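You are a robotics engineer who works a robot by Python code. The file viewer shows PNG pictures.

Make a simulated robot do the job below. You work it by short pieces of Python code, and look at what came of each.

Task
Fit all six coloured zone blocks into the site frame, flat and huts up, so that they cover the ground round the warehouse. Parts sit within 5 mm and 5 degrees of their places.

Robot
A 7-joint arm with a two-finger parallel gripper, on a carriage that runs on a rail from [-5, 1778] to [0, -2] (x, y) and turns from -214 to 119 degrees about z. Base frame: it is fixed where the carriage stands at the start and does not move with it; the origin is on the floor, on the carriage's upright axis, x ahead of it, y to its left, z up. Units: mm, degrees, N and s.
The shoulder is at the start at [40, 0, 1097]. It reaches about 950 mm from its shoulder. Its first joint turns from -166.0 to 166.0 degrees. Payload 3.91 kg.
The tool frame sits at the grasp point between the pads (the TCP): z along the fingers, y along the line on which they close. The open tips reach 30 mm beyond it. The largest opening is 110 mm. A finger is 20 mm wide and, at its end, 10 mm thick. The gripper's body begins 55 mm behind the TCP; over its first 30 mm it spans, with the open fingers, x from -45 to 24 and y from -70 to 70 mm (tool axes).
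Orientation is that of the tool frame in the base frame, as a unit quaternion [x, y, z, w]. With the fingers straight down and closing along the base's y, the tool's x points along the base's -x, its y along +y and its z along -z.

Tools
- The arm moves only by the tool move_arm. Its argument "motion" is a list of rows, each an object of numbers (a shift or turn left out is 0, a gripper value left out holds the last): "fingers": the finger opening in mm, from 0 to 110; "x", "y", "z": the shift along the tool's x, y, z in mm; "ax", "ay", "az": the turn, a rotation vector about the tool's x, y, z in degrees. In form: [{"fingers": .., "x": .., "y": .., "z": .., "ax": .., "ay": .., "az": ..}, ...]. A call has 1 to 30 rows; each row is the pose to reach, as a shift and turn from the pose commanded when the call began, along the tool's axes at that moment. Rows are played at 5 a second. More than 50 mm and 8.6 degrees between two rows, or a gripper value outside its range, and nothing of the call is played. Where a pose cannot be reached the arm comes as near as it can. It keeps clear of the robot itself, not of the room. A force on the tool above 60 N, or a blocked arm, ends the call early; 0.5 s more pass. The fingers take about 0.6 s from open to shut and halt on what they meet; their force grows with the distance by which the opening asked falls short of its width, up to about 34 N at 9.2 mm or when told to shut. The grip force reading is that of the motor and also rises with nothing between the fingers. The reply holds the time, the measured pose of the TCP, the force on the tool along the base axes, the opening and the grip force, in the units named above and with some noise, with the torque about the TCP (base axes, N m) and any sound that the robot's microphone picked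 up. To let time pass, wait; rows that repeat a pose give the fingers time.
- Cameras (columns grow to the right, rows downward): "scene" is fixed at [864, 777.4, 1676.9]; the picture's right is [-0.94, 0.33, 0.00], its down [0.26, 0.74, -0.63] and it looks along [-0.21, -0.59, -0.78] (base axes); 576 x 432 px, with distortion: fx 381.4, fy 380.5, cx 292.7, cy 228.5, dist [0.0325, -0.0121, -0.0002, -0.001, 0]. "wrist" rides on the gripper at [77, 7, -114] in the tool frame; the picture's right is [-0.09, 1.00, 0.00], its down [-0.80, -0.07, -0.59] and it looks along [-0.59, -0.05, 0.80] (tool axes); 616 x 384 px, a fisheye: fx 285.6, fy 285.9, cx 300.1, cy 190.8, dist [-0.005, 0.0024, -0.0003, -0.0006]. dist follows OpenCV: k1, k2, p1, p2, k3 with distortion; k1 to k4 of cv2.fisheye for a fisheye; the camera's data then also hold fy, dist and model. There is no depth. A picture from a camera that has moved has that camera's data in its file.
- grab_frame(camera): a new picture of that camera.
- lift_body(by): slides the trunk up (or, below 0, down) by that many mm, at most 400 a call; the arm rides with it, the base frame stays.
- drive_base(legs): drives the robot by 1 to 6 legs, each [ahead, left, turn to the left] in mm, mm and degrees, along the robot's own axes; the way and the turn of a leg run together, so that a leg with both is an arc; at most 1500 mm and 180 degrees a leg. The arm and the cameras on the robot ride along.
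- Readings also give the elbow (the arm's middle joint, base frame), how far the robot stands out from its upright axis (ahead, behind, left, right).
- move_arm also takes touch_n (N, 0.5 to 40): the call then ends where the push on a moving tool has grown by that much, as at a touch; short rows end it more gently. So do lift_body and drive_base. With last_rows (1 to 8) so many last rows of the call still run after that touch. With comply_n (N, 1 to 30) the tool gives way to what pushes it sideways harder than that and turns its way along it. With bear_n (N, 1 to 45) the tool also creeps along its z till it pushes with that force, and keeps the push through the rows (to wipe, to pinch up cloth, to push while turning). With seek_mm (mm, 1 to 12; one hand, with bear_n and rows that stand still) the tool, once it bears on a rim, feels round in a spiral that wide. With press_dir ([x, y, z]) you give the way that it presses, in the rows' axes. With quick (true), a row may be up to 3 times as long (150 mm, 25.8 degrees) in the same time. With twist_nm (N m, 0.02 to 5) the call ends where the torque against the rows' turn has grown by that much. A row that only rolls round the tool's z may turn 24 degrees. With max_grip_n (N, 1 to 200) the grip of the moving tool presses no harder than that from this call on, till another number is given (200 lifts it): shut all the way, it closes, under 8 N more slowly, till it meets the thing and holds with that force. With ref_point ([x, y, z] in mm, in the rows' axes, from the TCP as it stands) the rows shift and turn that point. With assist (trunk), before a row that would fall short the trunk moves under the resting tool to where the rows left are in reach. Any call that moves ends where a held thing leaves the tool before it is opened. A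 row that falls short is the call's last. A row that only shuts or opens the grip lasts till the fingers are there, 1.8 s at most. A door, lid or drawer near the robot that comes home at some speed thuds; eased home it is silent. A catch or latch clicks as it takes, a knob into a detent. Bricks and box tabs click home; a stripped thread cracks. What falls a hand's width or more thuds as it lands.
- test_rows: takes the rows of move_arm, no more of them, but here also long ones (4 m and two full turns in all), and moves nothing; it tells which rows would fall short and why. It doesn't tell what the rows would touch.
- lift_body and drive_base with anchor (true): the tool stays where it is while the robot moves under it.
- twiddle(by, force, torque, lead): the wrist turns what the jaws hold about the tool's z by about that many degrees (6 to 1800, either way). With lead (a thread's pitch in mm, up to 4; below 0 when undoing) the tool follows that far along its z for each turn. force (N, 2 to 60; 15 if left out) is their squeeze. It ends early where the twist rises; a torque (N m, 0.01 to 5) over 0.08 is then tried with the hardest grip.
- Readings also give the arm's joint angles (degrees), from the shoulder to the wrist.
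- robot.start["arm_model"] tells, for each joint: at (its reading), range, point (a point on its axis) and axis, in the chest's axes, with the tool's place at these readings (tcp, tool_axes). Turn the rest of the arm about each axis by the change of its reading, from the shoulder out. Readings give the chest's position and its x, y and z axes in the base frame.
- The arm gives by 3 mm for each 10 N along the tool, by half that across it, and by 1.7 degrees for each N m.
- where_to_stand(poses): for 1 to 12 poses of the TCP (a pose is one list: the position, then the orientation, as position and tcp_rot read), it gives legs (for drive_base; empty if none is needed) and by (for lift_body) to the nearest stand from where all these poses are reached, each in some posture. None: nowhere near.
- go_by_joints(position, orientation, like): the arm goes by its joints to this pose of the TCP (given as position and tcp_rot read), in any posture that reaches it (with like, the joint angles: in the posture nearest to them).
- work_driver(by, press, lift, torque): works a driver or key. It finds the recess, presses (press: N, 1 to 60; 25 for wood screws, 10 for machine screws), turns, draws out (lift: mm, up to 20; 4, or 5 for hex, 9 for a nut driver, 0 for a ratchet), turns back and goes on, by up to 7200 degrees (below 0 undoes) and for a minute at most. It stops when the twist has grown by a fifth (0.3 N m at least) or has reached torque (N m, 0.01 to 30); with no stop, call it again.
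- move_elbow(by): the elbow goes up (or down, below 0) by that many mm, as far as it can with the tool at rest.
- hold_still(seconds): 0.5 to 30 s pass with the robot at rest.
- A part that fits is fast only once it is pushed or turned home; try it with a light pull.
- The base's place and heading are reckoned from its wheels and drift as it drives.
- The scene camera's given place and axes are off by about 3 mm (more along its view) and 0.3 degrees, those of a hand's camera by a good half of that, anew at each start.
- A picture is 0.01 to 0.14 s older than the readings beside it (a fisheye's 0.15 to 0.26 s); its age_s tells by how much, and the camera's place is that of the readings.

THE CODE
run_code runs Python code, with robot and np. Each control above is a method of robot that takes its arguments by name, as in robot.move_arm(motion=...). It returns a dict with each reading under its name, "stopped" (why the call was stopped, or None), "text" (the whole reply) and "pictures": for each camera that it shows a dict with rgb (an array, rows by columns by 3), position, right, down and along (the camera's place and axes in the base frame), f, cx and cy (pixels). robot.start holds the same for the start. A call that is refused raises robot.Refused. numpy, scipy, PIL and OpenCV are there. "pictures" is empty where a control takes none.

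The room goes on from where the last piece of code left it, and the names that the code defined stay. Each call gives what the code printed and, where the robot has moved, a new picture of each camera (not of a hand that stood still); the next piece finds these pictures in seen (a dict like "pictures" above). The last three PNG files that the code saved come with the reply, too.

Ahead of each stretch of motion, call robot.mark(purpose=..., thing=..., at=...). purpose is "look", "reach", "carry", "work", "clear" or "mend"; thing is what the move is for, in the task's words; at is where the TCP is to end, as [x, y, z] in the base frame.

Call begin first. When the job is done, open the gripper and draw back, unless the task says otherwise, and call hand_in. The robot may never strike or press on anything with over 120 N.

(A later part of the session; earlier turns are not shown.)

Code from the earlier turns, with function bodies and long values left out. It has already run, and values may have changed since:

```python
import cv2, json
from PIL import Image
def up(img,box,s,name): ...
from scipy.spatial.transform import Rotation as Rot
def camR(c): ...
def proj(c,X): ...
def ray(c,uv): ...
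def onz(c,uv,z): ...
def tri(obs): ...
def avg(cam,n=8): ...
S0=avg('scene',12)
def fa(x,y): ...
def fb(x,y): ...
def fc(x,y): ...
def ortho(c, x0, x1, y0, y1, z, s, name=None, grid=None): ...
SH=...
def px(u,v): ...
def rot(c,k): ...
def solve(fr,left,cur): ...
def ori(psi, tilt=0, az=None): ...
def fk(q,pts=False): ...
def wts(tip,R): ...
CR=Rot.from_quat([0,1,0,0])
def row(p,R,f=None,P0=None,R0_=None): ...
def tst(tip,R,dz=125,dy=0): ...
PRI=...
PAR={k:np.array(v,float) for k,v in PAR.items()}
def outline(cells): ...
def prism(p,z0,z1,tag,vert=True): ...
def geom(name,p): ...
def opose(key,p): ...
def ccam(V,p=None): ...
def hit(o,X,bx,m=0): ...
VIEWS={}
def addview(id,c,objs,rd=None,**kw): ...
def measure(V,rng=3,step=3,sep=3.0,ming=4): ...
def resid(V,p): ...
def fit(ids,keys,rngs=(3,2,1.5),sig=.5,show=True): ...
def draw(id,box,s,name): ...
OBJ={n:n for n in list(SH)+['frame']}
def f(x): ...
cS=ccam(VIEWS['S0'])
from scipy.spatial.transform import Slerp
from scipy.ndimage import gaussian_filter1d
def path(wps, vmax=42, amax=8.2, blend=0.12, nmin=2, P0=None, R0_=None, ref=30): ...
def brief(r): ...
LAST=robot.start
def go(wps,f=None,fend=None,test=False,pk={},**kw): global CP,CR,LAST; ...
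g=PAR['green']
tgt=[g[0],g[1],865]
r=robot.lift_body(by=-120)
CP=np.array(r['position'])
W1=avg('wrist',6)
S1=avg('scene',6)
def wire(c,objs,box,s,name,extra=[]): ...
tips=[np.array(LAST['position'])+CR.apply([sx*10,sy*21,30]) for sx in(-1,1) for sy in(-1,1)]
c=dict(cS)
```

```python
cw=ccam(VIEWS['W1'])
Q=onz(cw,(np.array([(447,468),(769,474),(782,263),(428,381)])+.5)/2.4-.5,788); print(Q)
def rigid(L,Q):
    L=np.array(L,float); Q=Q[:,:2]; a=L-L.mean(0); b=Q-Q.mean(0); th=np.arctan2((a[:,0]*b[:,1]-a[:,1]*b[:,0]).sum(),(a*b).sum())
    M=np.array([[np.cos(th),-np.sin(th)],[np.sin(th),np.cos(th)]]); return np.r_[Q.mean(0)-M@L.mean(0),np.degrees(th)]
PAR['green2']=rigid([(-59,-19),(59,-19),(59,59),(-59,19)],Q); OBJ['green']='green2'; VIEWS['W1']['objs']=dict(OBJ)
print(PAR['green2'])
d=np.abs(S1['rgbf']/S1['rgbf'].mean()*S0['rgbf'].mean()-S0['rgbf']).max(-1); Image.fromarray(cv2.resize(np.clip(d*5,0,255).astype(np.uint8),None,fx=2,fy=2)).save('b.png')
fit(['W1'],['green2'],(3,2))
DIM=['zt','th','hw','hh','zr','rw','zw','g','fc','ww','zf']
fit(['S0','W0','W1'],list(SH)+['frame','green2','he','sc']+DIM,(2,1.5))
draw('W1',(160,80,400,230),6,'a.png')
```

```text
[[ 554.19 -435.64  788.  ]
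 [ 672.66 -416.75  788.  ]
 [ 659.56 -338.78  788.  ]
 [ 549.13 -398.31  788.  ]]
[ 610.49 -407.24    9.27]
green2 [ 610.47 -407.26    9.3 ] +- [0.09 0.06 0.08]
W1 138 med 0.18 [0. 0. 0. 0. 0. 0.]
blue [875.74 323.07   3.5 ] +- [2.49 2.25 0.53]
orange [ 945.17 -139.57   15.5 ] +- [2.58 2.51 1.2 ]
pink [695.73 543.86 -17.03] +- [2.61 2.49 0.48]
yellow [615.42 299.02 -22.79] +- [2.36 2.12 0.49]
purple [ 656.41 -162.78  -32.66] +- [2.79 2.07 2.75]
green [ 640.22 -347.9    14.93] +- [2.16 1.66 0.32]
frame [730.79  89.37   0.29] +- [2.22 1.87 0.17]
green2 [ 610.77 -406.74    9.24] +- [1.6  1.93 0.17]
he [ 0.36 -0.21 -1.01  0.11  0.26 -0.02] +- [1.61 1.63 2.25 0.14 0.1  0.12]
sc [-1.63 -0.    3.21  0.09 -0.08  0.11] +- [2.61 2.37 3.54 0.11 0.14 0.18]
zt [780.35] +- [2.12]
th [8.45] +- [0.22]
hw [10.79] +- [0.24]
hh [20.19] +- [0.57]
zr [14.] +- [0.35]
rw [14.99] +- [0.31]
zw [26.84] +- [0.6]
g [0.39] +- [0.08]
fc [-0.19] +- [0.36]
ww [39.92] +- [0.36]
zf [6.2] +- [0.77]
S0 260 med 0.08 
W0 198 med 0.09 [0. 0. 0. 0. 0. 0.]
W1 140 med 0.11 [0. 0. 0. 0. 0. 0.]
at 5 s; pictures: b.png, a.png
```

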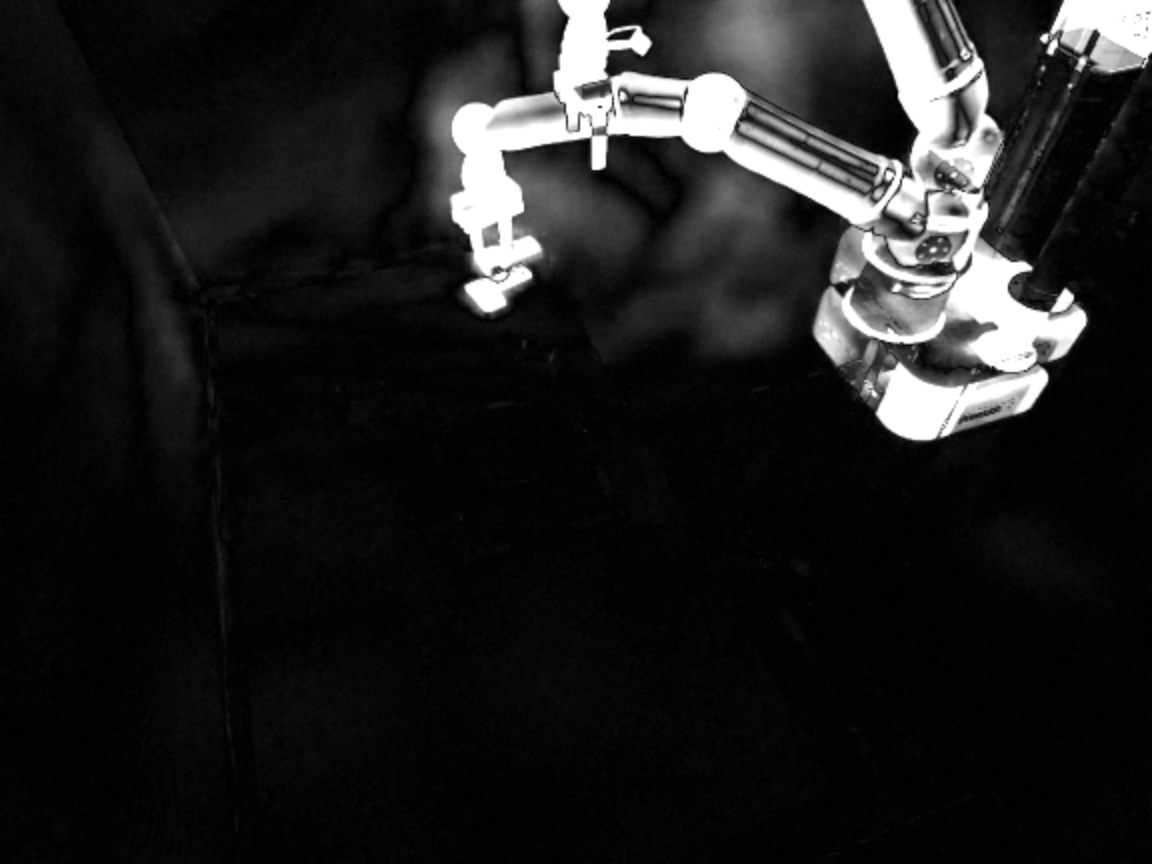

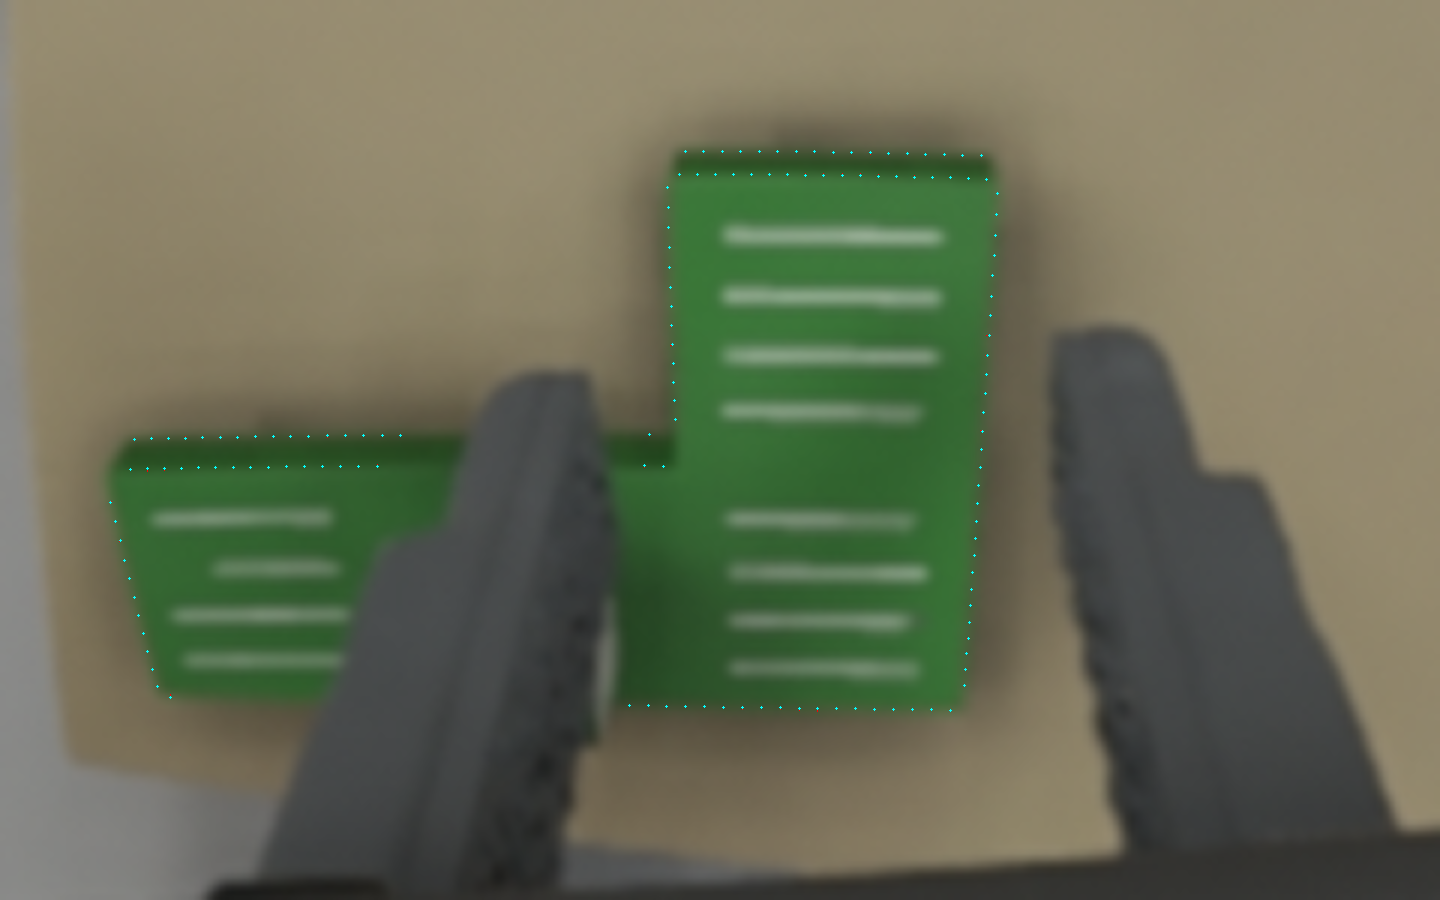

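```python
g=PAR['green2']
robot.mark(purpose='reach',thing='green zone block',at=[float(g[0]),float(g[1]),822])
go([([g[0]+3,g[1]+6,856],ori(g[2]-90)),([g[0],g[1],846],ori(g[2]-90),1)],f=42)
def look(id,n=6,**kw):
    c=avg('wrist',n); return addview(id,c,OBJ,LAST,**kw)
look('W2')
fit(['W1','W2'],['green2','he','zt'],(4,3,2))
fit(['S0','W0','W1','W2'],list(SH)+['frame','green2','he','sc','W1','W2']+DIM,(2,1.5))
draw('W2',(180,20,420,200),6,'a.png')
```

```text
4 rows
t 5.8 stop None pos [611.2, -408.0, 846.0] dpos [ 0.43 -1.26  0.  ] drot [-0.09  0.07  0.25] F [-0.1, 0.3, -0.6] Tq [0.04, 0.02, 0.03] w 42.1 0.0 q [29.0, 61.0, -16.1, 49.0, 14.7, 71.5, 38.8] chest [-0.3, -0.6, 977.5]
  > joints allow a turn about the tool's z of: [140.0, -230.0]
green2 [ 609.22 -408.52    9.26] +- [1.44 1.66 0.18]
he [-0.71  0.45  0.74  0.11  0.07 -0.11] +- [1.43 1.55 2.26 0.14 0.14 0.15]
zt [779.64] +- [2.24]
W1 133 med 0.12 [0. 0. 0. 0. 0. 0.]
W2 34 med 0.58 [0. 0. 0. 0. 0. 0.]
blue [875.41 322.42   3.55] +- [2.45 2.21 0.53]
orange [ 945.19 -140.12   15.51] +- [2.45 2.52 1.21]
pink [695.26 543.1  -17.  ] +- [2.58 2.44 0.48]
yellow [615.04 298.06 -22.73] +- [2.32 2.06 0.49]
purple [ 656.13 -163.82  -33.06] +- [2.7  2.01 2.77]
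green [ 640.59 -348.88   15.04] +- [1.93 1.58 0.31]
frame [730.62  88.62   0.36] +- [2.14 1.81 0.16]
green2 [ 609.7  -407.35    9.3 ] +- [1.5  1.68 0.16]
he [-0.89 -0.26 -0.97  0.06  0.29 -0.07] +- [1.48 1.54 2.13 0.14 0.1  0.11]
sc [-1.53 -0.44  3.6   0.1  -0.09  0.06] +- [2.61 2.35 3.52 0.11 0.14 0.18]
zt [780.36] +- [2.11]
th [8.51] +- [0.22]
hw [10.99] +- [0.16]
hh [19.43] +- [0.44]
zr [13.96] +- [0.36]
rw [15.02] +- [0.32]
zw [26.93] +- [0.58]
g [0.39] +- [0.08]
fc [-0.18] +- [0.36]
ww [39.92] +- [0.35]
zf [6.16] +- [0.79]
S0 259 med 0.08 
W0 195 med 0.11 [0. 0. 0. 0. 0. 0.]
W1 137 med 0.11 [-0.01  0.1   0.05 -0.02 -0.01 -0.  ]
W2 35 med 0.33 [ 0.   -0.11 -0.03  0.03  0.   -0.  ]
at 6 s; pictures: scene, wrist, a.png
```

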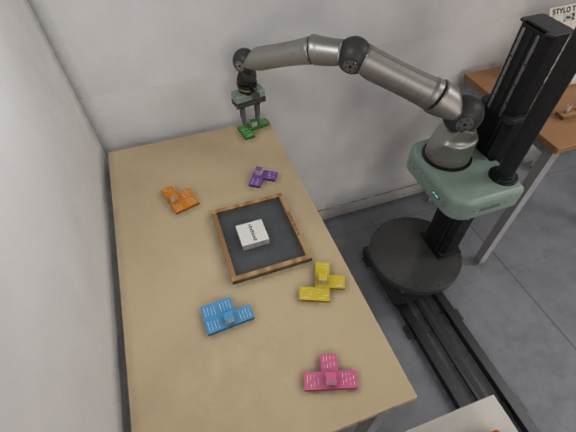

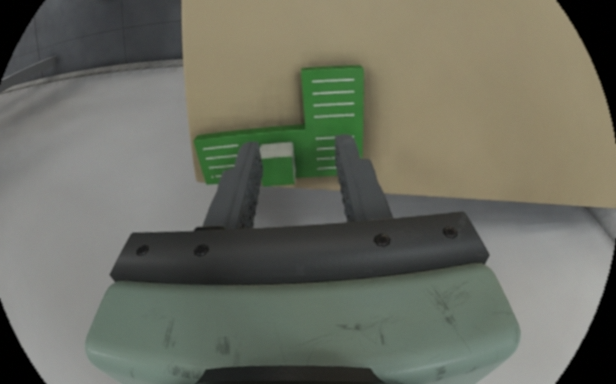

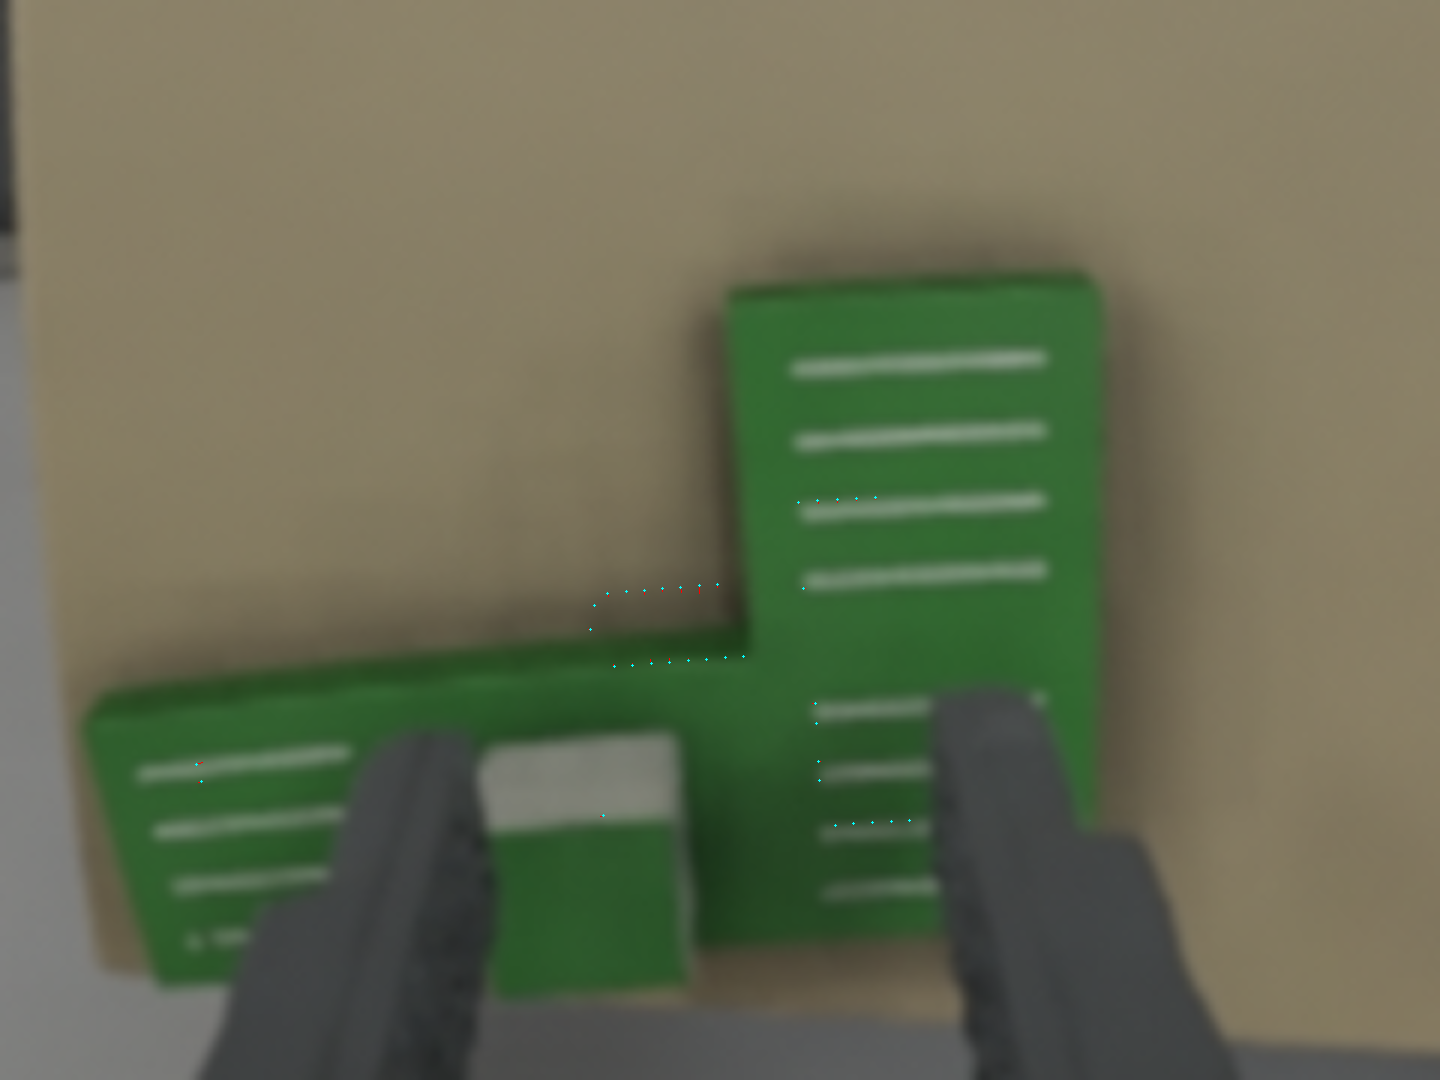

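```python
c=avg('wrist',6); d=np.abs(c['rgbf']-VIEWS['W2']['cam']['rgbf']).max(-1); print(d[60:190,190:370].max())
cw=ccam(VIEWS['W2'])
Q=onz(cw,(np.array([(160,990),(82,722),(1103,290),(726,302)])+.5)/6-.5+[180,20],788.5)
PAR['green3']=rigid([(-59.4,-19.4),(-59.4,19.4),(59.4,59.4),(20.6,59.4)],Q); OBJ['green']='green3'; VIEWS['W2']['objs']=dict(OBJ)
fit(['W2'],['green3'],(3,2))
fit(['S0','W0','W1','W2'],list(SH)+['frame','green2','green3','he','sc','W1','W2']+DIM,(2,1.5))
draw('W2',(180,20,420,200),6,'a.png')
cw=ccam(VIEWS['W2'])
print('table corner',onz(cw,[(197,181),(387,194)],780.4))
up(VIEWS['W2']['cam']['rgb'],(0,20,220,160),6,'b.png')
S2=avg('scene',6); up(S2['rgb'],(200,30,320,160),8,'c.png')
```

```text
7.8333282
green3 [ 597.3  -426.7     9.27] +- [0.11 0.07 0.13]
W2 154 med 0.25 [ 0.   -0.11 -0.03  0.03  0.   -0.  ]
blue [874.21 322.07   3.48] +- [2.49 2.25 0.54]
orange [ 942.72 -139.48   15.53] +- [2.58 2.56 1.2 ]
pink [694.55 542.48 -17.11] +- [2.61 2.48 0.48]
yellow [614.37 298.45 -22.95] +- [2.36 2.12 0.51]
purple [ 655.11 -162.87  -32.51] +- [2.77 2.05 2.72]
green [ 638.72 -347.7    15.01] +- [2.18 1.66 0.34]
frame [729.3   89.1    0.27] +- [2.22 1.87 0.17]
green2 [ 610.94 -405.43    9.12] +- [1.61 1.94 0.18]
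green3 [ 598.16 -425.77    9.25] +- [1.59 1.93 0.2 ]
he [ 0.55  0.06 -1.28  0.28  0.28 -0.01] +- [1.61 1.63 2.25 0.14 0.1  0.12]
sc [-1.33  0.12  5.86  0.13 -0.05  0.15] +- [2.61 2.36 3.55 0.11 0.14 0.18]
zt [781.] +- [2.12]
th [8.36] +- [0.18]
hw [10.43] +- [0.1]
hh [19.46] +- [0.22]
zr [13.85] +- [0.35]
rw [14.97] +- [0.31]
zw [26.53] +- [0.6]
g [0.76] +- [0.09]
fc [-0.36] +- [0.36]
ww [39.86] +- [0.36]
zf [5.9] +- [0.76]
S0 258 med 0.09 
W0 182 med 0.1 [0. 0. 0. 0. 0. 0.]
W1 139 med 0.16 [ 0.   -0.07  0.1   0.03 -0.   -0.  ]
W2 153 med 0.2 [ 0.    0.07 -0.1  -0.01  0.    0.  ]
table corner [[ 534.62 -456.89  780.4 ]
 [ 688.05 -458.15  780.4 ]]
at 6 s; pictures: a.png, b.png, c.png
```

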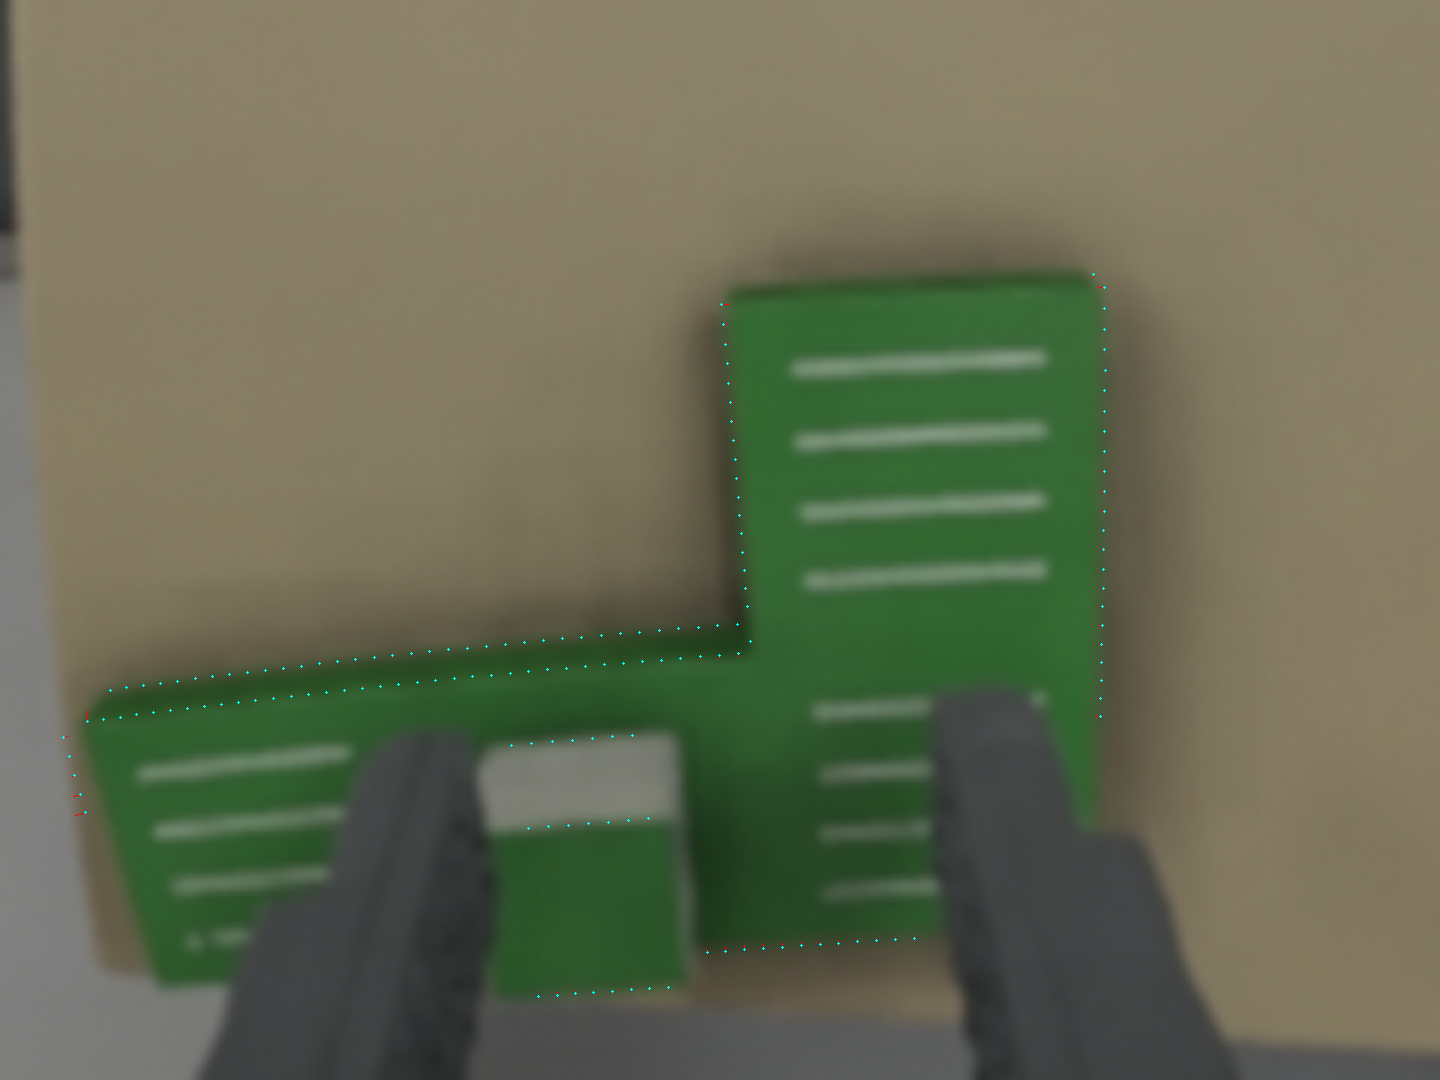

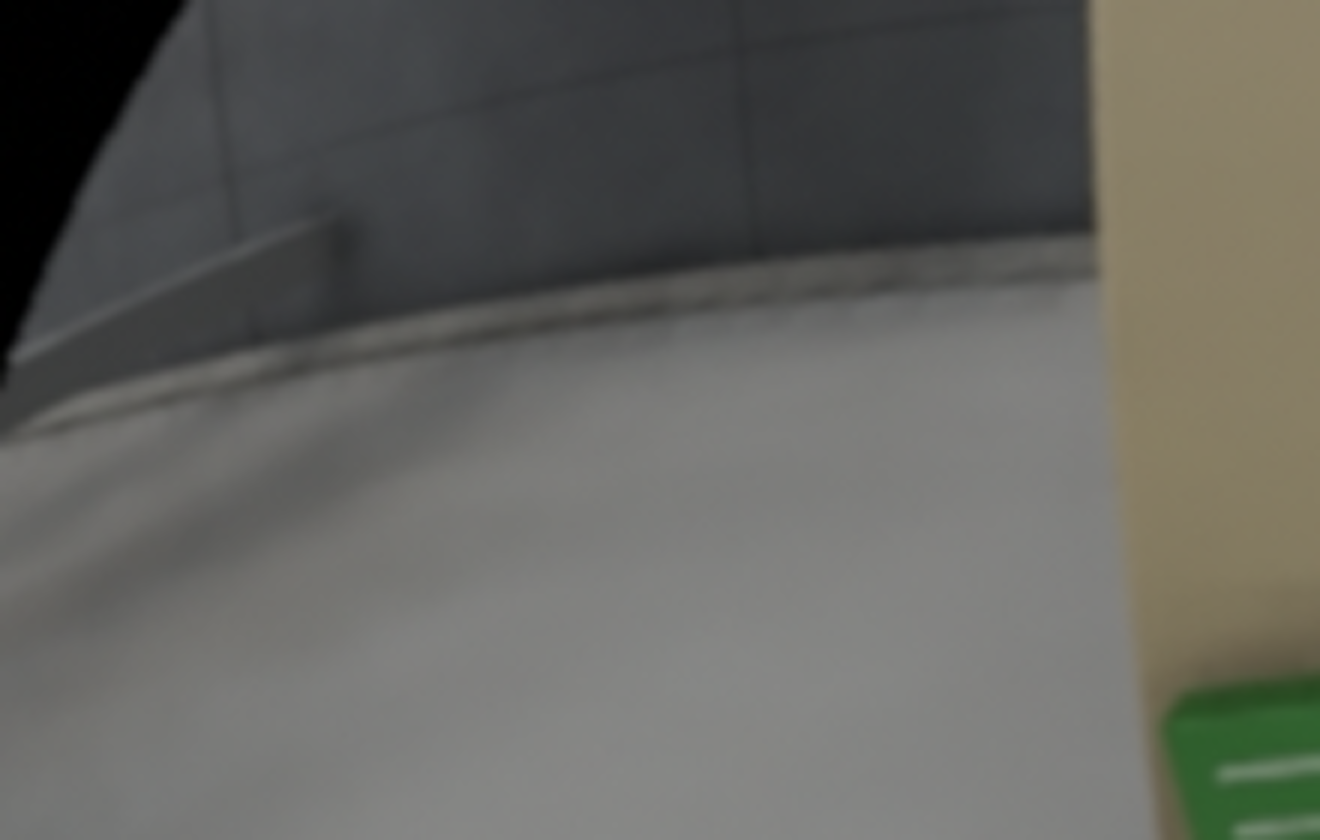

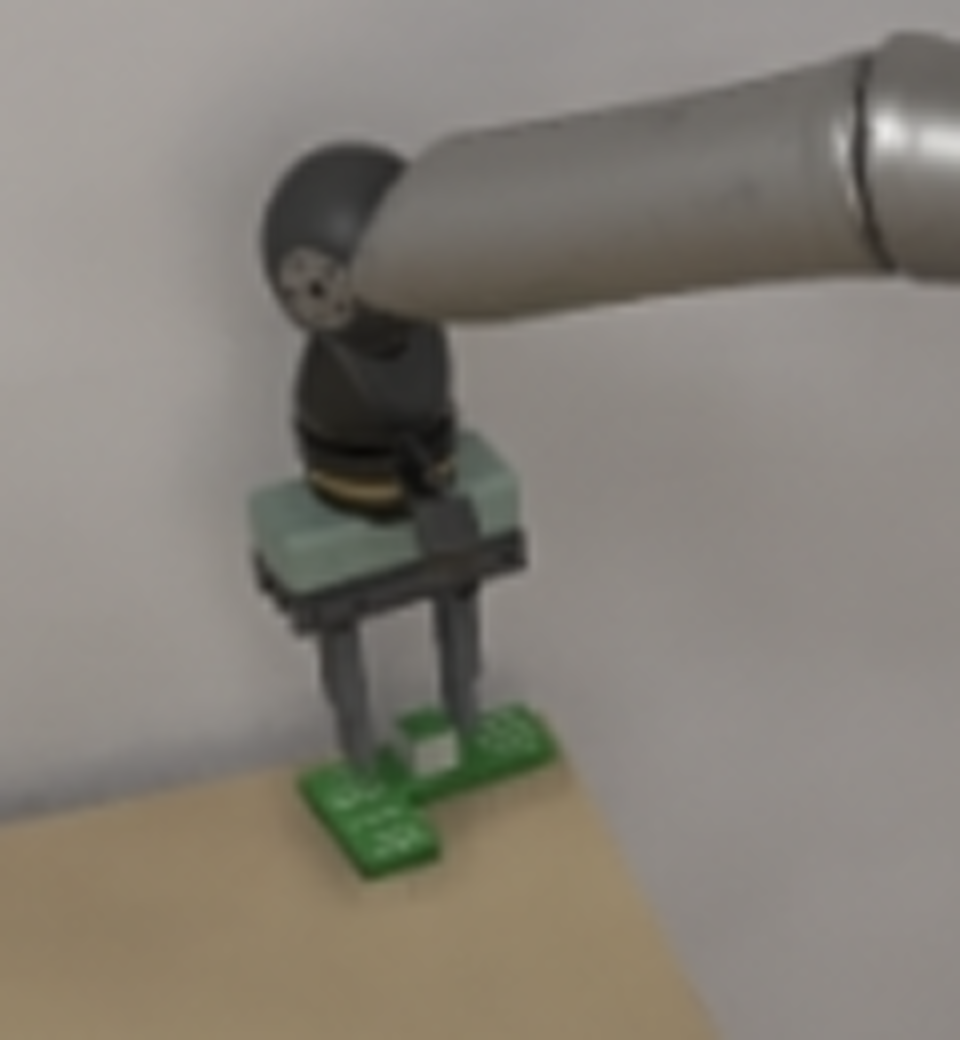

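```python
print('skirting foot',onz(cw,[(166,59.5),(100,67)],0),'wall',onz(cw,[(166,68),(100,74)],80),LAST['stands out'])
wall=onz(cw,[(166,68)],80)[0,1]
if wall<-492:
    robot.mark(purpose='reach',thing='green zone block',at=[597.5,-423,823])
    go([([597.8,-423,844],ori(9.25-90),1.5),([597.8,-423,823],ori(9.25-90),1.5)],f=42,touch_n=8)
    look('W3'); wire(ccam(VIEWS['W3']),OBJ,(180,20,420,200),6,'a.png')
```

```text
skirting foot [[ 152.69 -498.17    0.  ]
 [-149.37 -500.06    0.  ]] wall [[ 188.2  -513.02   80.  ]
 [ -91.21 -511.95   80.  ]] [670.0, 209.0, 1988.0, 462.0]
5 rows
t 7.8 stop None pos [597.3, -423.7, 822.1] dpos [-0.5 -0.7 -0.9] drot [-0.09  0.07  0.24] F [0.9, 0.7, 0.8] Tq [0.02, -0.01, 0.01] w 42.1 0.1 q [30.7, 62.3, -15.8, 50.2, 14.9, 69.0, 36.8] chest [-0.3, -0.5, 977.5]
  > joints allow a turn about the tool's z of: [150.0, -230.0]
at 8 s; pictures: scene, wrist, a.png
```

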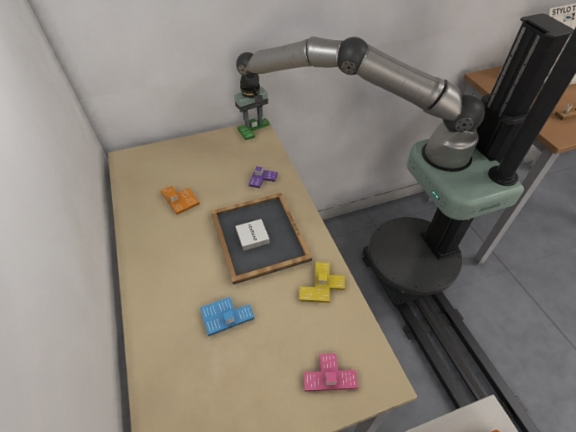

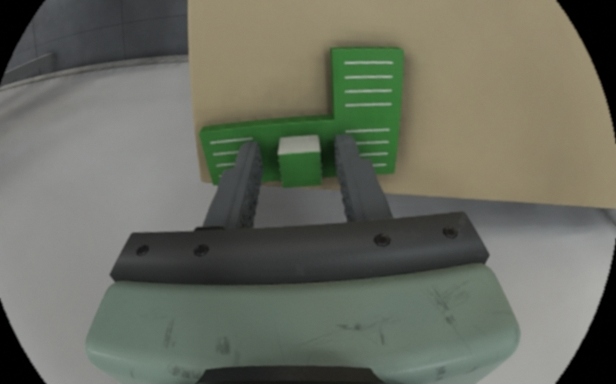

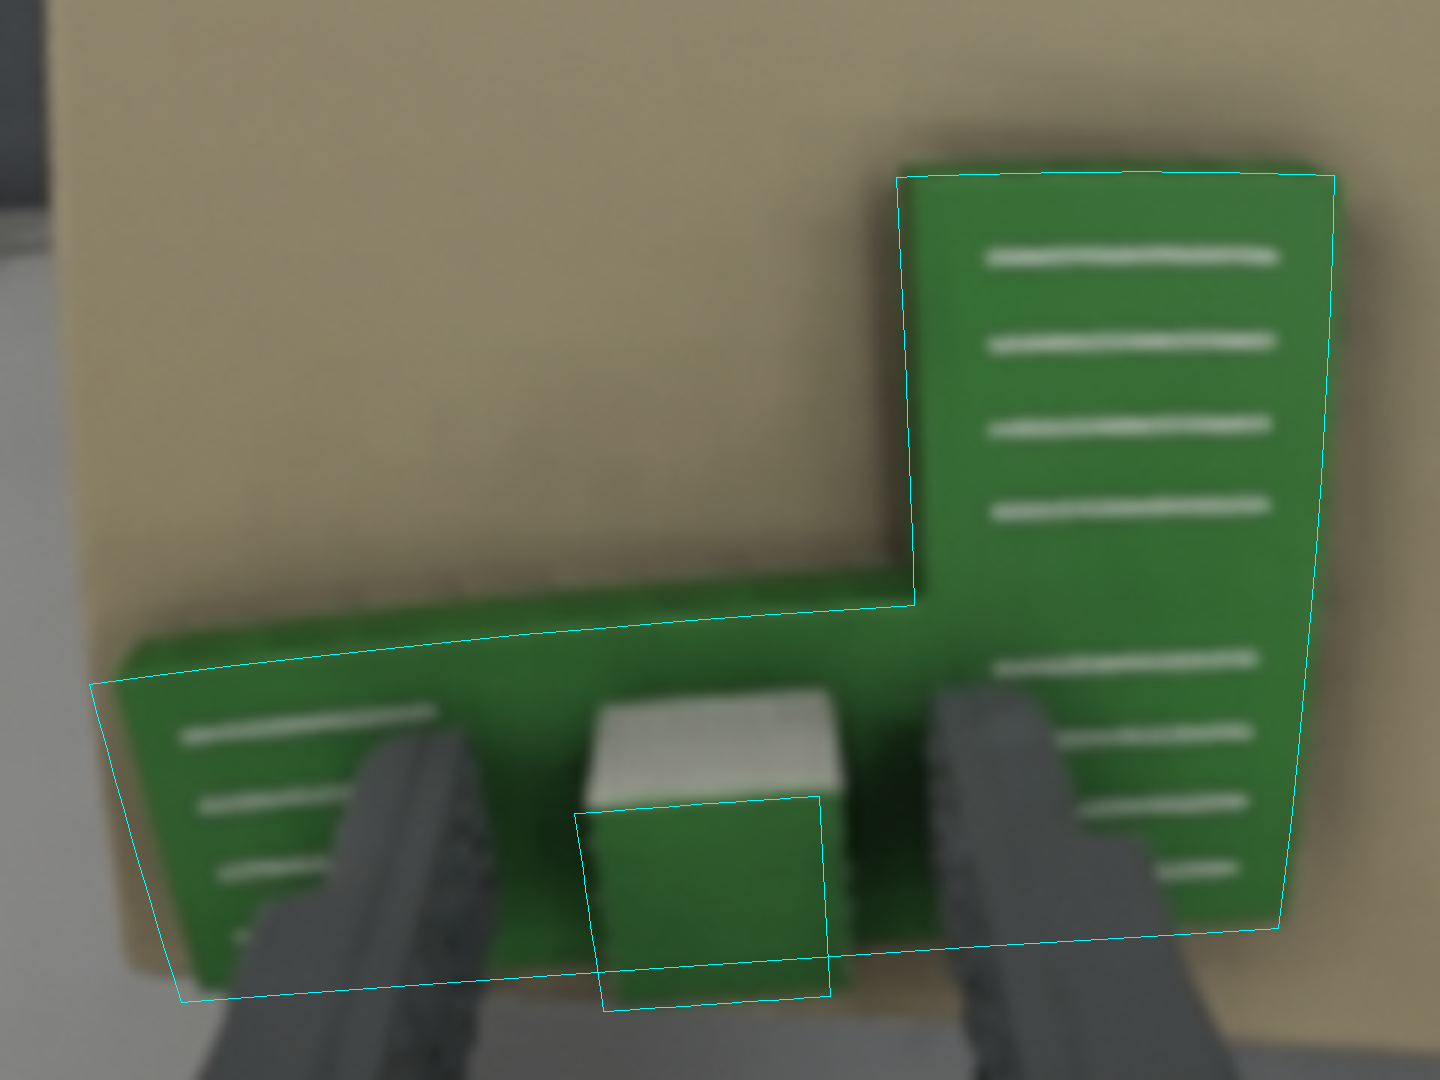

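```python
def grip(f,**kw):
    global LAST
    LAST=robot.move_arm(motion=[{'fingers':float(f)}],**kw); brief(LAST); return LAST
grip(0)
for i in ('W0','W1','W2','W3'): PRI[i]=([0]*6,[.35]*3+[.08]*3)
PAR['green3']+=[1.5,.5,0]; PAR['g'][0]=1
fit(['W2','W3'],['green3','W2','W3','g','hw','hh','th'],(3,2),show=False)
fit(['S0','W0','W1','W2','W3'],list(SH)+['frame','green2','green3','he','sc','W0','W1','W2','W3','c']+DIM,(2,1.5))
draw('W3',(180,20,420,200),6,'a.png');draw('W2',(180,20,420,200),6,'b.png')
for i in ('W0','W1','W2','W3'):
    V=VIEWS[i]; print(V['R'].inv().apply(V['cam']['position']-V['P']),V['R'].inv().apply(V['M']).ravel()*100)
```

```text
t 8.4 stop None pos [597.2, -423.8, 822.3] dpos [-0.6 -0.8 -0.7] drot [-0.16 -0.01 -0.01] F [-0.3, 0.3, -0.1] Tq [0.01, -0.01, -0.01] w 21.1 34.4 q [30.7, 62.3, -15.9, 50.2, 15.0, 69.0, 37.2] chest [-0.3, -0.5, 977.5]
  > mean force: [0.19, 0.06, -0.02]
  > joints allow a turn about the tool's z of: [150.0, -230.0]
blue [876.67 324.86   3.46] +- [2.68 2.41 0.52]
orange [ 945.92 -139.31   15.56] +- [2.85 2.6  1.19]
pink [695.97 546.61 -17.1 ] +- [2.71 2.78 0.48]
yellow [615.34 301.09 -22.87] +- [2.43 2.24 0.5 ]
purple [ 656.45 -162.52  -32.42] +- [2.86 2.1  2.73]
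green [ 640.02 -348.81   15.05] +- [2.27 1.75 0.32]
frame [731.    90.45   0.27] +- [2.35 1.93 0.18]
green2 [ 609.74 -406.39    9.18] +- [1.73 2.04 0.19]
green3 [ 598.21 -426.89    9.28] +- [1.65 1.96 0.18]
he [-0.31 -0.15 -1.25  0.3   0.23 -0.  ] +- [1.63 1.64 2.25 0.12 0.11 0.13]
sc [-1.08  1.93  0.17  0.06 -0.08  0.15] +- [2.62 2.39 4.08 0.11 0.14 0.19]
c [40.2] +- [0.16]
zt [777.88] +- [2.23]
th [8.47] +- [0.14]
hw [10.75] +- [0.07]
hh [20.57] +- [0.17]
zr [14.07] +- [0.36]
rw [15.02] +- [0.31]
zw [26.95] +- [0.58]
g [0.52] +- [0.06]
fc [-0.32] +- [0.42]
ww [40.09] +- [0.36]
zf [6.14] +- [0.76]
S0 259 med 0.08 
W0 186 med 0.1 [-0.02 -0.04  0.02  0.    0.   -0.02]
W1 139 med 0.16 [ 0.   -0.52  0.7   0.12  0.02  0.01]
W2 155 med 0.2 [ 0.4   0.13 -0.65  0.01  0.07  0.05]
W3 210 med 0.15 [-0.4   0.43 -0.1  -0.09 -0.06 -0.04]
[  77.01    6.45 -113.6 ] [ -8.6   99.63   0.09 -80.04  -6.85 -59.56 -59.33  -5.2   80.33]
[  77.47    6.81 -116.48] [ -8.49  99.64  -0.16 -79.99  -6.91 -59.61 -59.41  -4.93  80.29]
[  78.27    6.86 -113.21] [ -8.89  99.6   -0.26 -80.09  -7.3  -59.43 -59.21  -5.07  80.43]
[  77.49    7.23 -113.51] [ -8.58  99.63  -0.26 -80.05  -7.05 -59.52 -59.32  -4.9   80.36]
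at 8 s; pictures: scene, wrist, a.png, b.png
```

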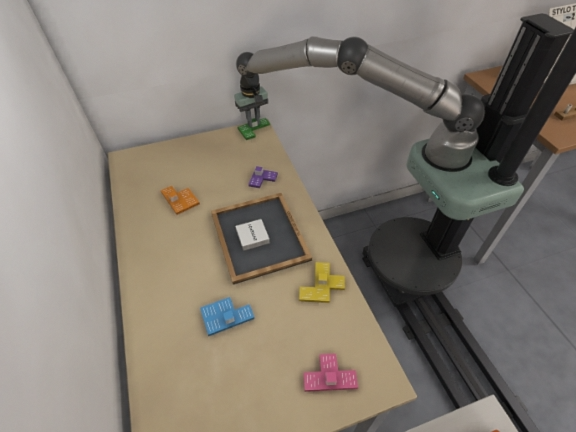

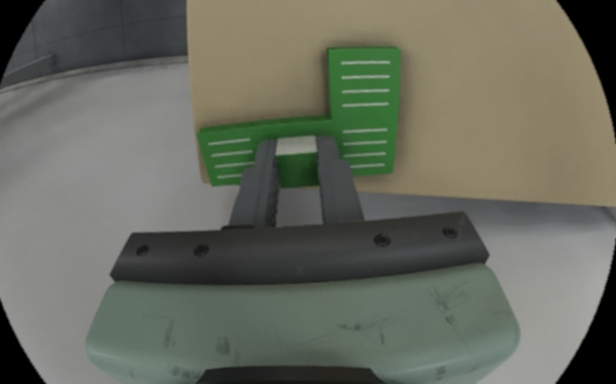

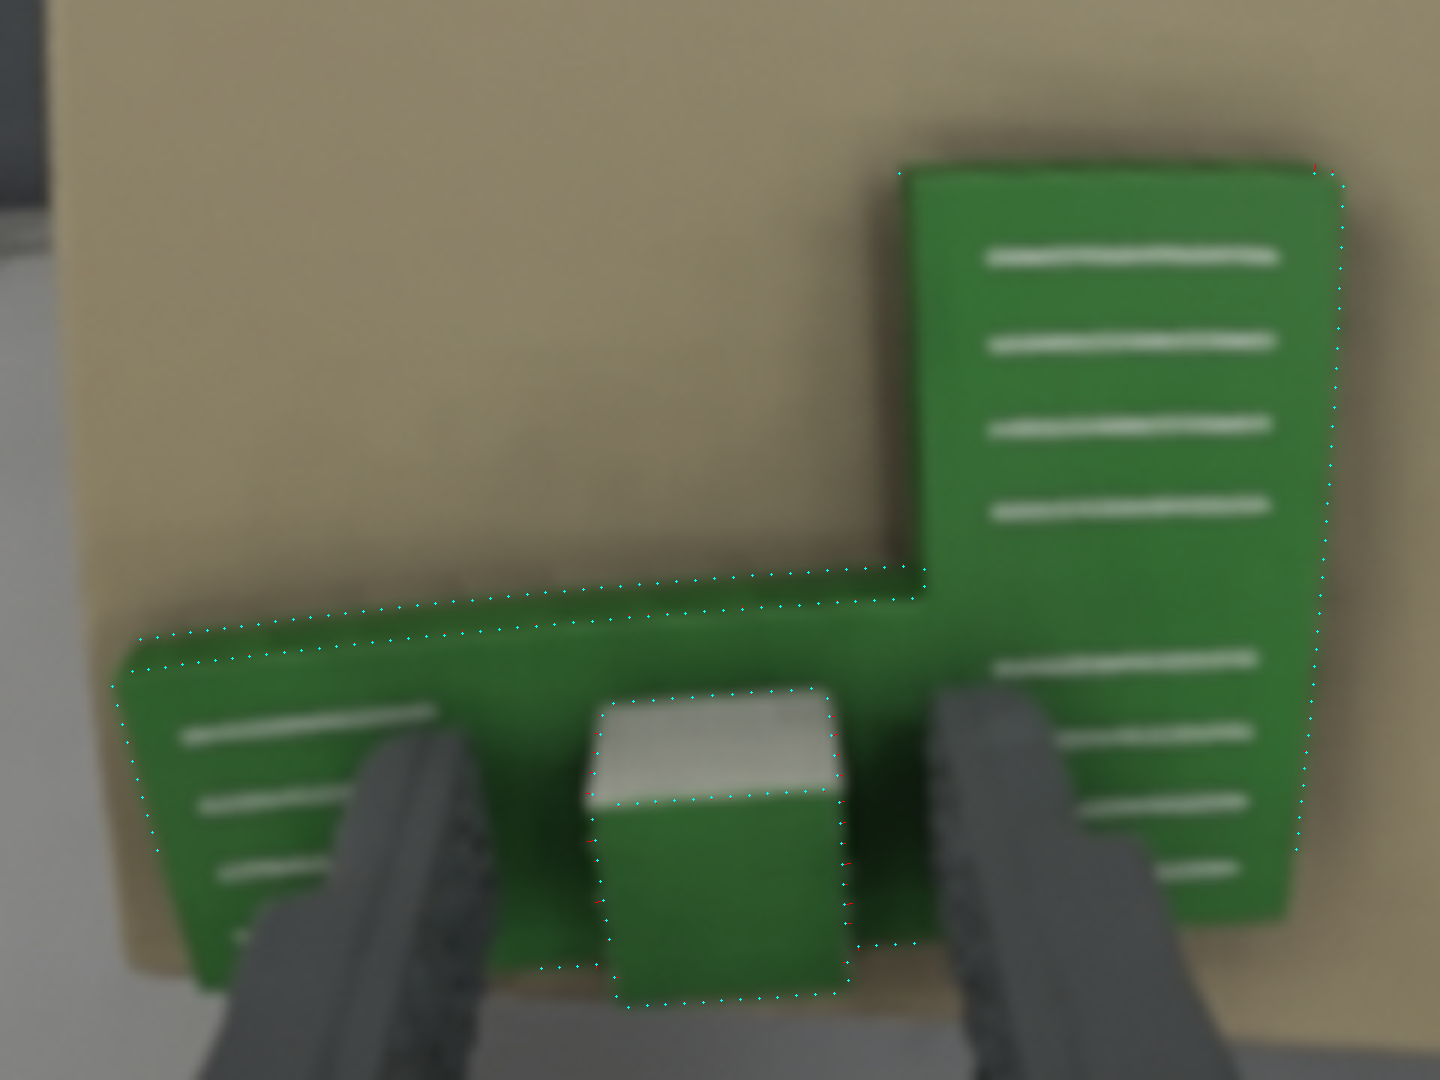

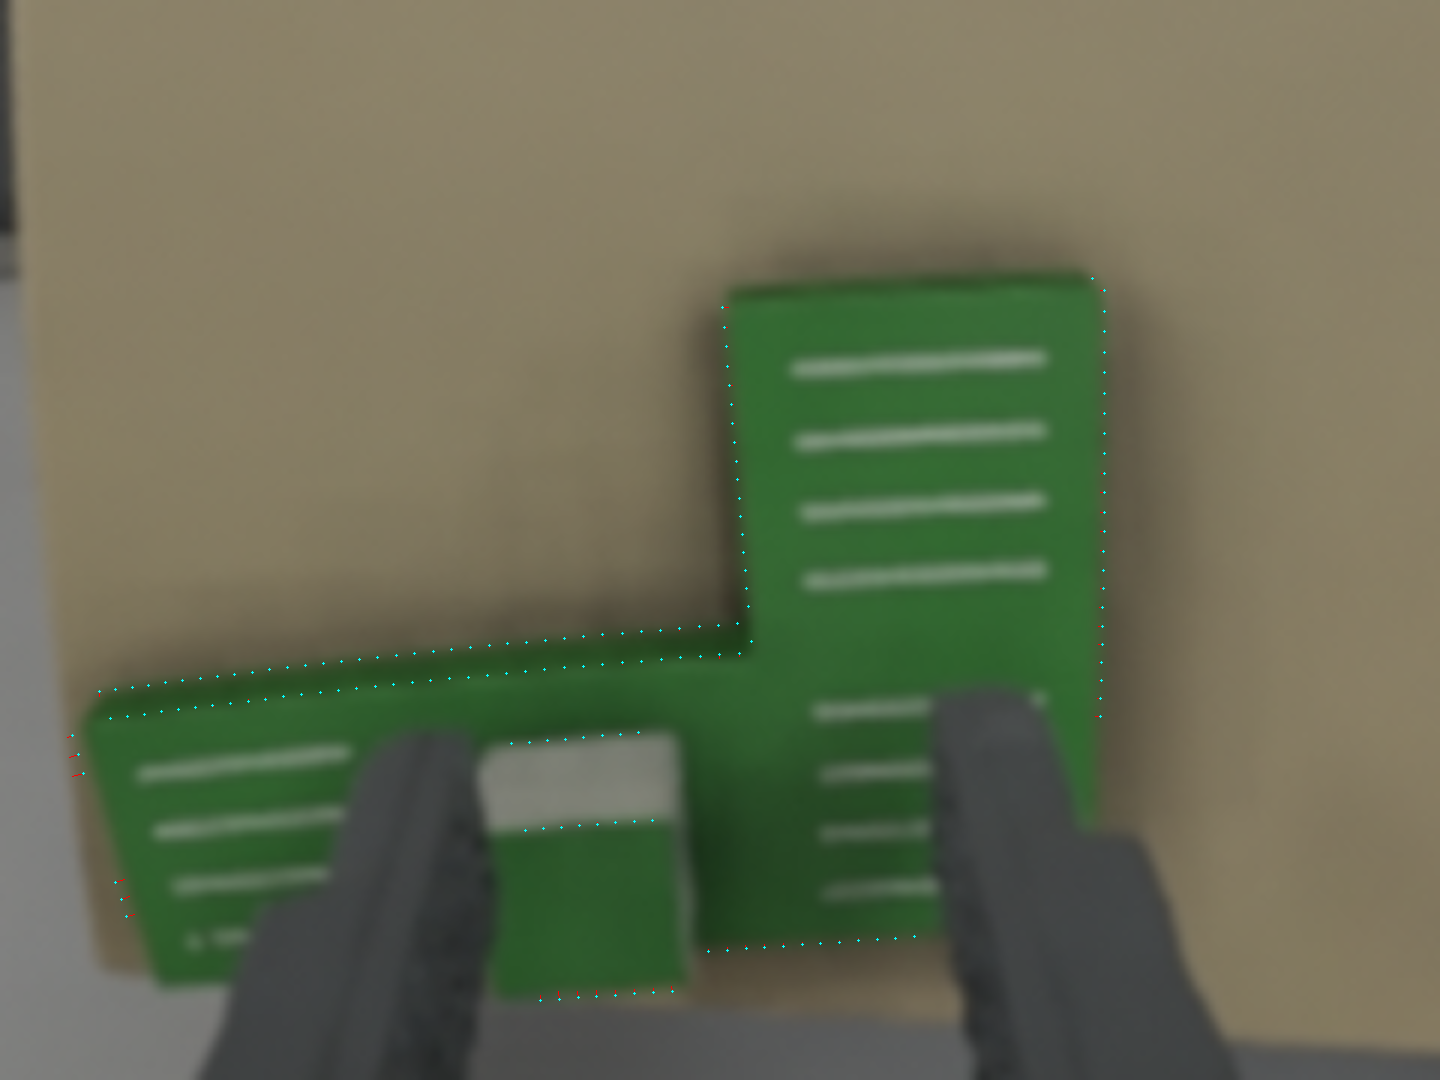

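```python
import inspect
def path(wps,vmax=42,amax=8.3,nmin=2,P0=None,R0_=None,ref=30,soft=True):
    P0=CP if P0 is None else P0; R0_=CR if R0_ is None else R0_
    Rs=[R0_]+[w[1] for w in wps]; Ps=np.array([P0]+[w[0] for w in wps],float)+np.array([R.apply([0,0,ref]) for R in Rs])
    cost=[max(np.linalg.norm(Ps[i+1]-Ps[i])/vmax,np.degrees((Rs[i].inv()*Rs[i+1]).magnitude())/amax,wps[i][2] if len(wps[i])>2 else 0,1e-3) for i in range(len(wps))]
    u=np.r_[0,np.cumsum(cost)]; N=600; uu=np.linspace(0,u[-1],N)
    Pd=np.stack([np.interp(uu,u,Ps[:,k]) for k in range(3)],1); Q=Slerp(u,Rot.concatenate(Rs))(uu).as_quat()
    for i in range(1,N):
        if Q[i]@Q[i-1]<0: Q[i]*=-1
    A=np.c_[Pd,Q]
    if len(wps)>1:
        E=np.r_[2*A[0]-A[:0:-1],A,2*A[-1]-A[-2::-1]]; A=gaussian_filter1d(E,.5/u[-1]*N,axis=0)[N-1:2*N-1]
    head=[.35,.75]; tail=[.7,.3,.03] if soft else [.6]
    m=max(0,int(np.ceil(u[-1]-sum(head)-sum(tail)))); v=np.array(head+[1]*m+tail); s=np.cumsum(v)/v.sum()
    out=[]
    for t in s:
        a=np.array([np.interp(t*(N-1),np.arange(N),A[:,k]) for k in range(7)]); R=Rot.from_quat(a[3:]); out.append((a[:3]-R.apply([0,0,ref]),R))
    return out
def look(id,n=6,**kw):
    c=avg('wrist',n); V=addview(id,c,OBJ,LAST,**kw); PRI[id]=([0]*6,[.35]*3+[.08]*3); V['CP']=CP.copy(); V['CR']=CR; return V
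PAR['green4']=PAR['green3']+[-1.3,0,0]; OBJ['green']='green4'; look('W4'); fit(['W4'],['green4'],(3,2))
robot.mark(purpose='carry',thing='green zone block',at=[690.5,187,828])
r=go([([598,-415,858],ori(-76),1.5),([640,-170,885],ori(10)),([690.5,180,866],ori(88)),([690.5,187,843],ori(90.3),1.2)])
if r:
    PAR['green_h']=np.array([*(CP+CR.apply([-3,0,0]))[:2],180.3,PAR['zt'][0]+20,0,0]); OBJ['green']='green_h'; V=look('W5')
    print(r['pictures']['wrist']['position'],V['cam']['position'],np.abs(cv2.blur(r['pictures']['wrist']['rgb']-V['cam']['rgbf'],(3,3))).max())
    wire(ccam(V),OBJ,(100,0,500,230),3.6,'a.png')
```

```text
green4 [ 597.9  -427.01    8.92] +- [0.07 0.05 0.08]
W4 184 med 0.22 [0. 0. 0. 0. 0. 0.]
26 rows
t 13.8 stop None pos [690.9, 187.1, 843.7] dpos [0.4 0.1 0.7] drot [0.24 0.08 0.1 ] F [0.2, 0.1, -1.6] Tq [-0.02, 0.02, 0.01] w 21.1 34.1 q [-6.2, 56.6, 20.5, 59.4, -18.4, 66.8, -65.2] chest [-0.3, -0.5, 977.5]
  > joints allow a turn about the tool's z of: [260.0, -120.0]
Traceback (most recent call last):
  File "code17", line 27, in <module>
    print(r['pictures']['wrist']['position'],V['cam']['position'],np.abs(cv2.blur(r['pictures']['wrist']['rgb']-V['cam']['rgbf'],(3,3))).max())
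          ~~~~~~~~~~~~~^^^^^^^^^
KeyError: 'wrist'
at 14 s; pictures: scene, wrist
```

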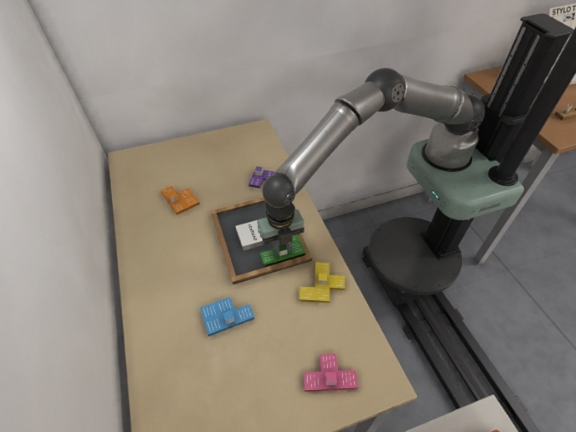

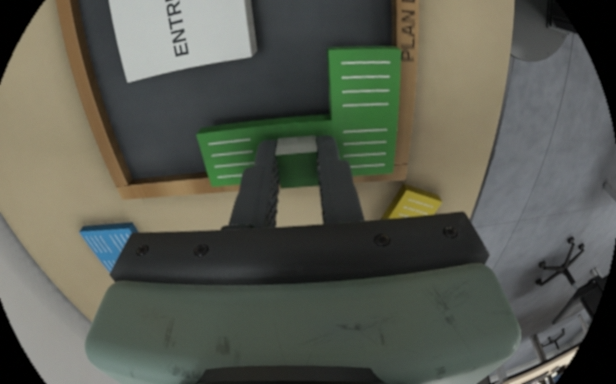

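```python
V=VIEWS['W5']; V['skip']=('blue','yellow','pink','purple','orange')
wire(ccam(V),OBJ,(40,0,460,230),3.4,'b.png')
def carry_pose(key,V0,V1):
    # pose of a held block in view V1, as it was seen in V0
    c0,c1=ccam(V0),ccam(V1); M,t=opose(key,PAR); T=camR(c1).T@camR(c0)
    M=T@M; t=T@(t-c0['position'])+c1['position']; return topar(M,t)
def topar(M,t):
    yaw=np.degrees(np.arctan2(M[1,0]-M[0,1],M[0,0]+M[1,1])); rv=np.degrees((Rot.from_matrix(M)*Rot.from_euler('z',-yaw,degrees=True)).as_rotvec())
    return np.array([t[0],t[1],yaw,t[2],rv[0],rv[1]])
PAR['green_h']=carry_pose('green4',VIEWS['W4'],V); print(PAR['green_h'])
print(V['R'].inv().apply(V['cam']['position']-V['P']))
fit(['W5'],['frame','green_h','zt'],(5,4,3,2))
draw('W5',(40,0,460,230),3.4,'a.png')
```

```text
[ 692.52  190.27 -179.77  799.58    0.06   -0.16]
[  77.87    6.42 -115.42]
frame [732.61  90.72   0.28] +- [0.07 0.05 0.06]
green_h [ 692.79  189.41 -179.56  800.95   -0.5    -0.56] +- [0.07 0.11 0.13 0.16 0.24 0.3 ]
zt [780.09] +- [0.1]
W5 568 med 0.3 [0. 0. 0. 0. 0. 0.]
at 14 s; pictures: b.png, a.png
```

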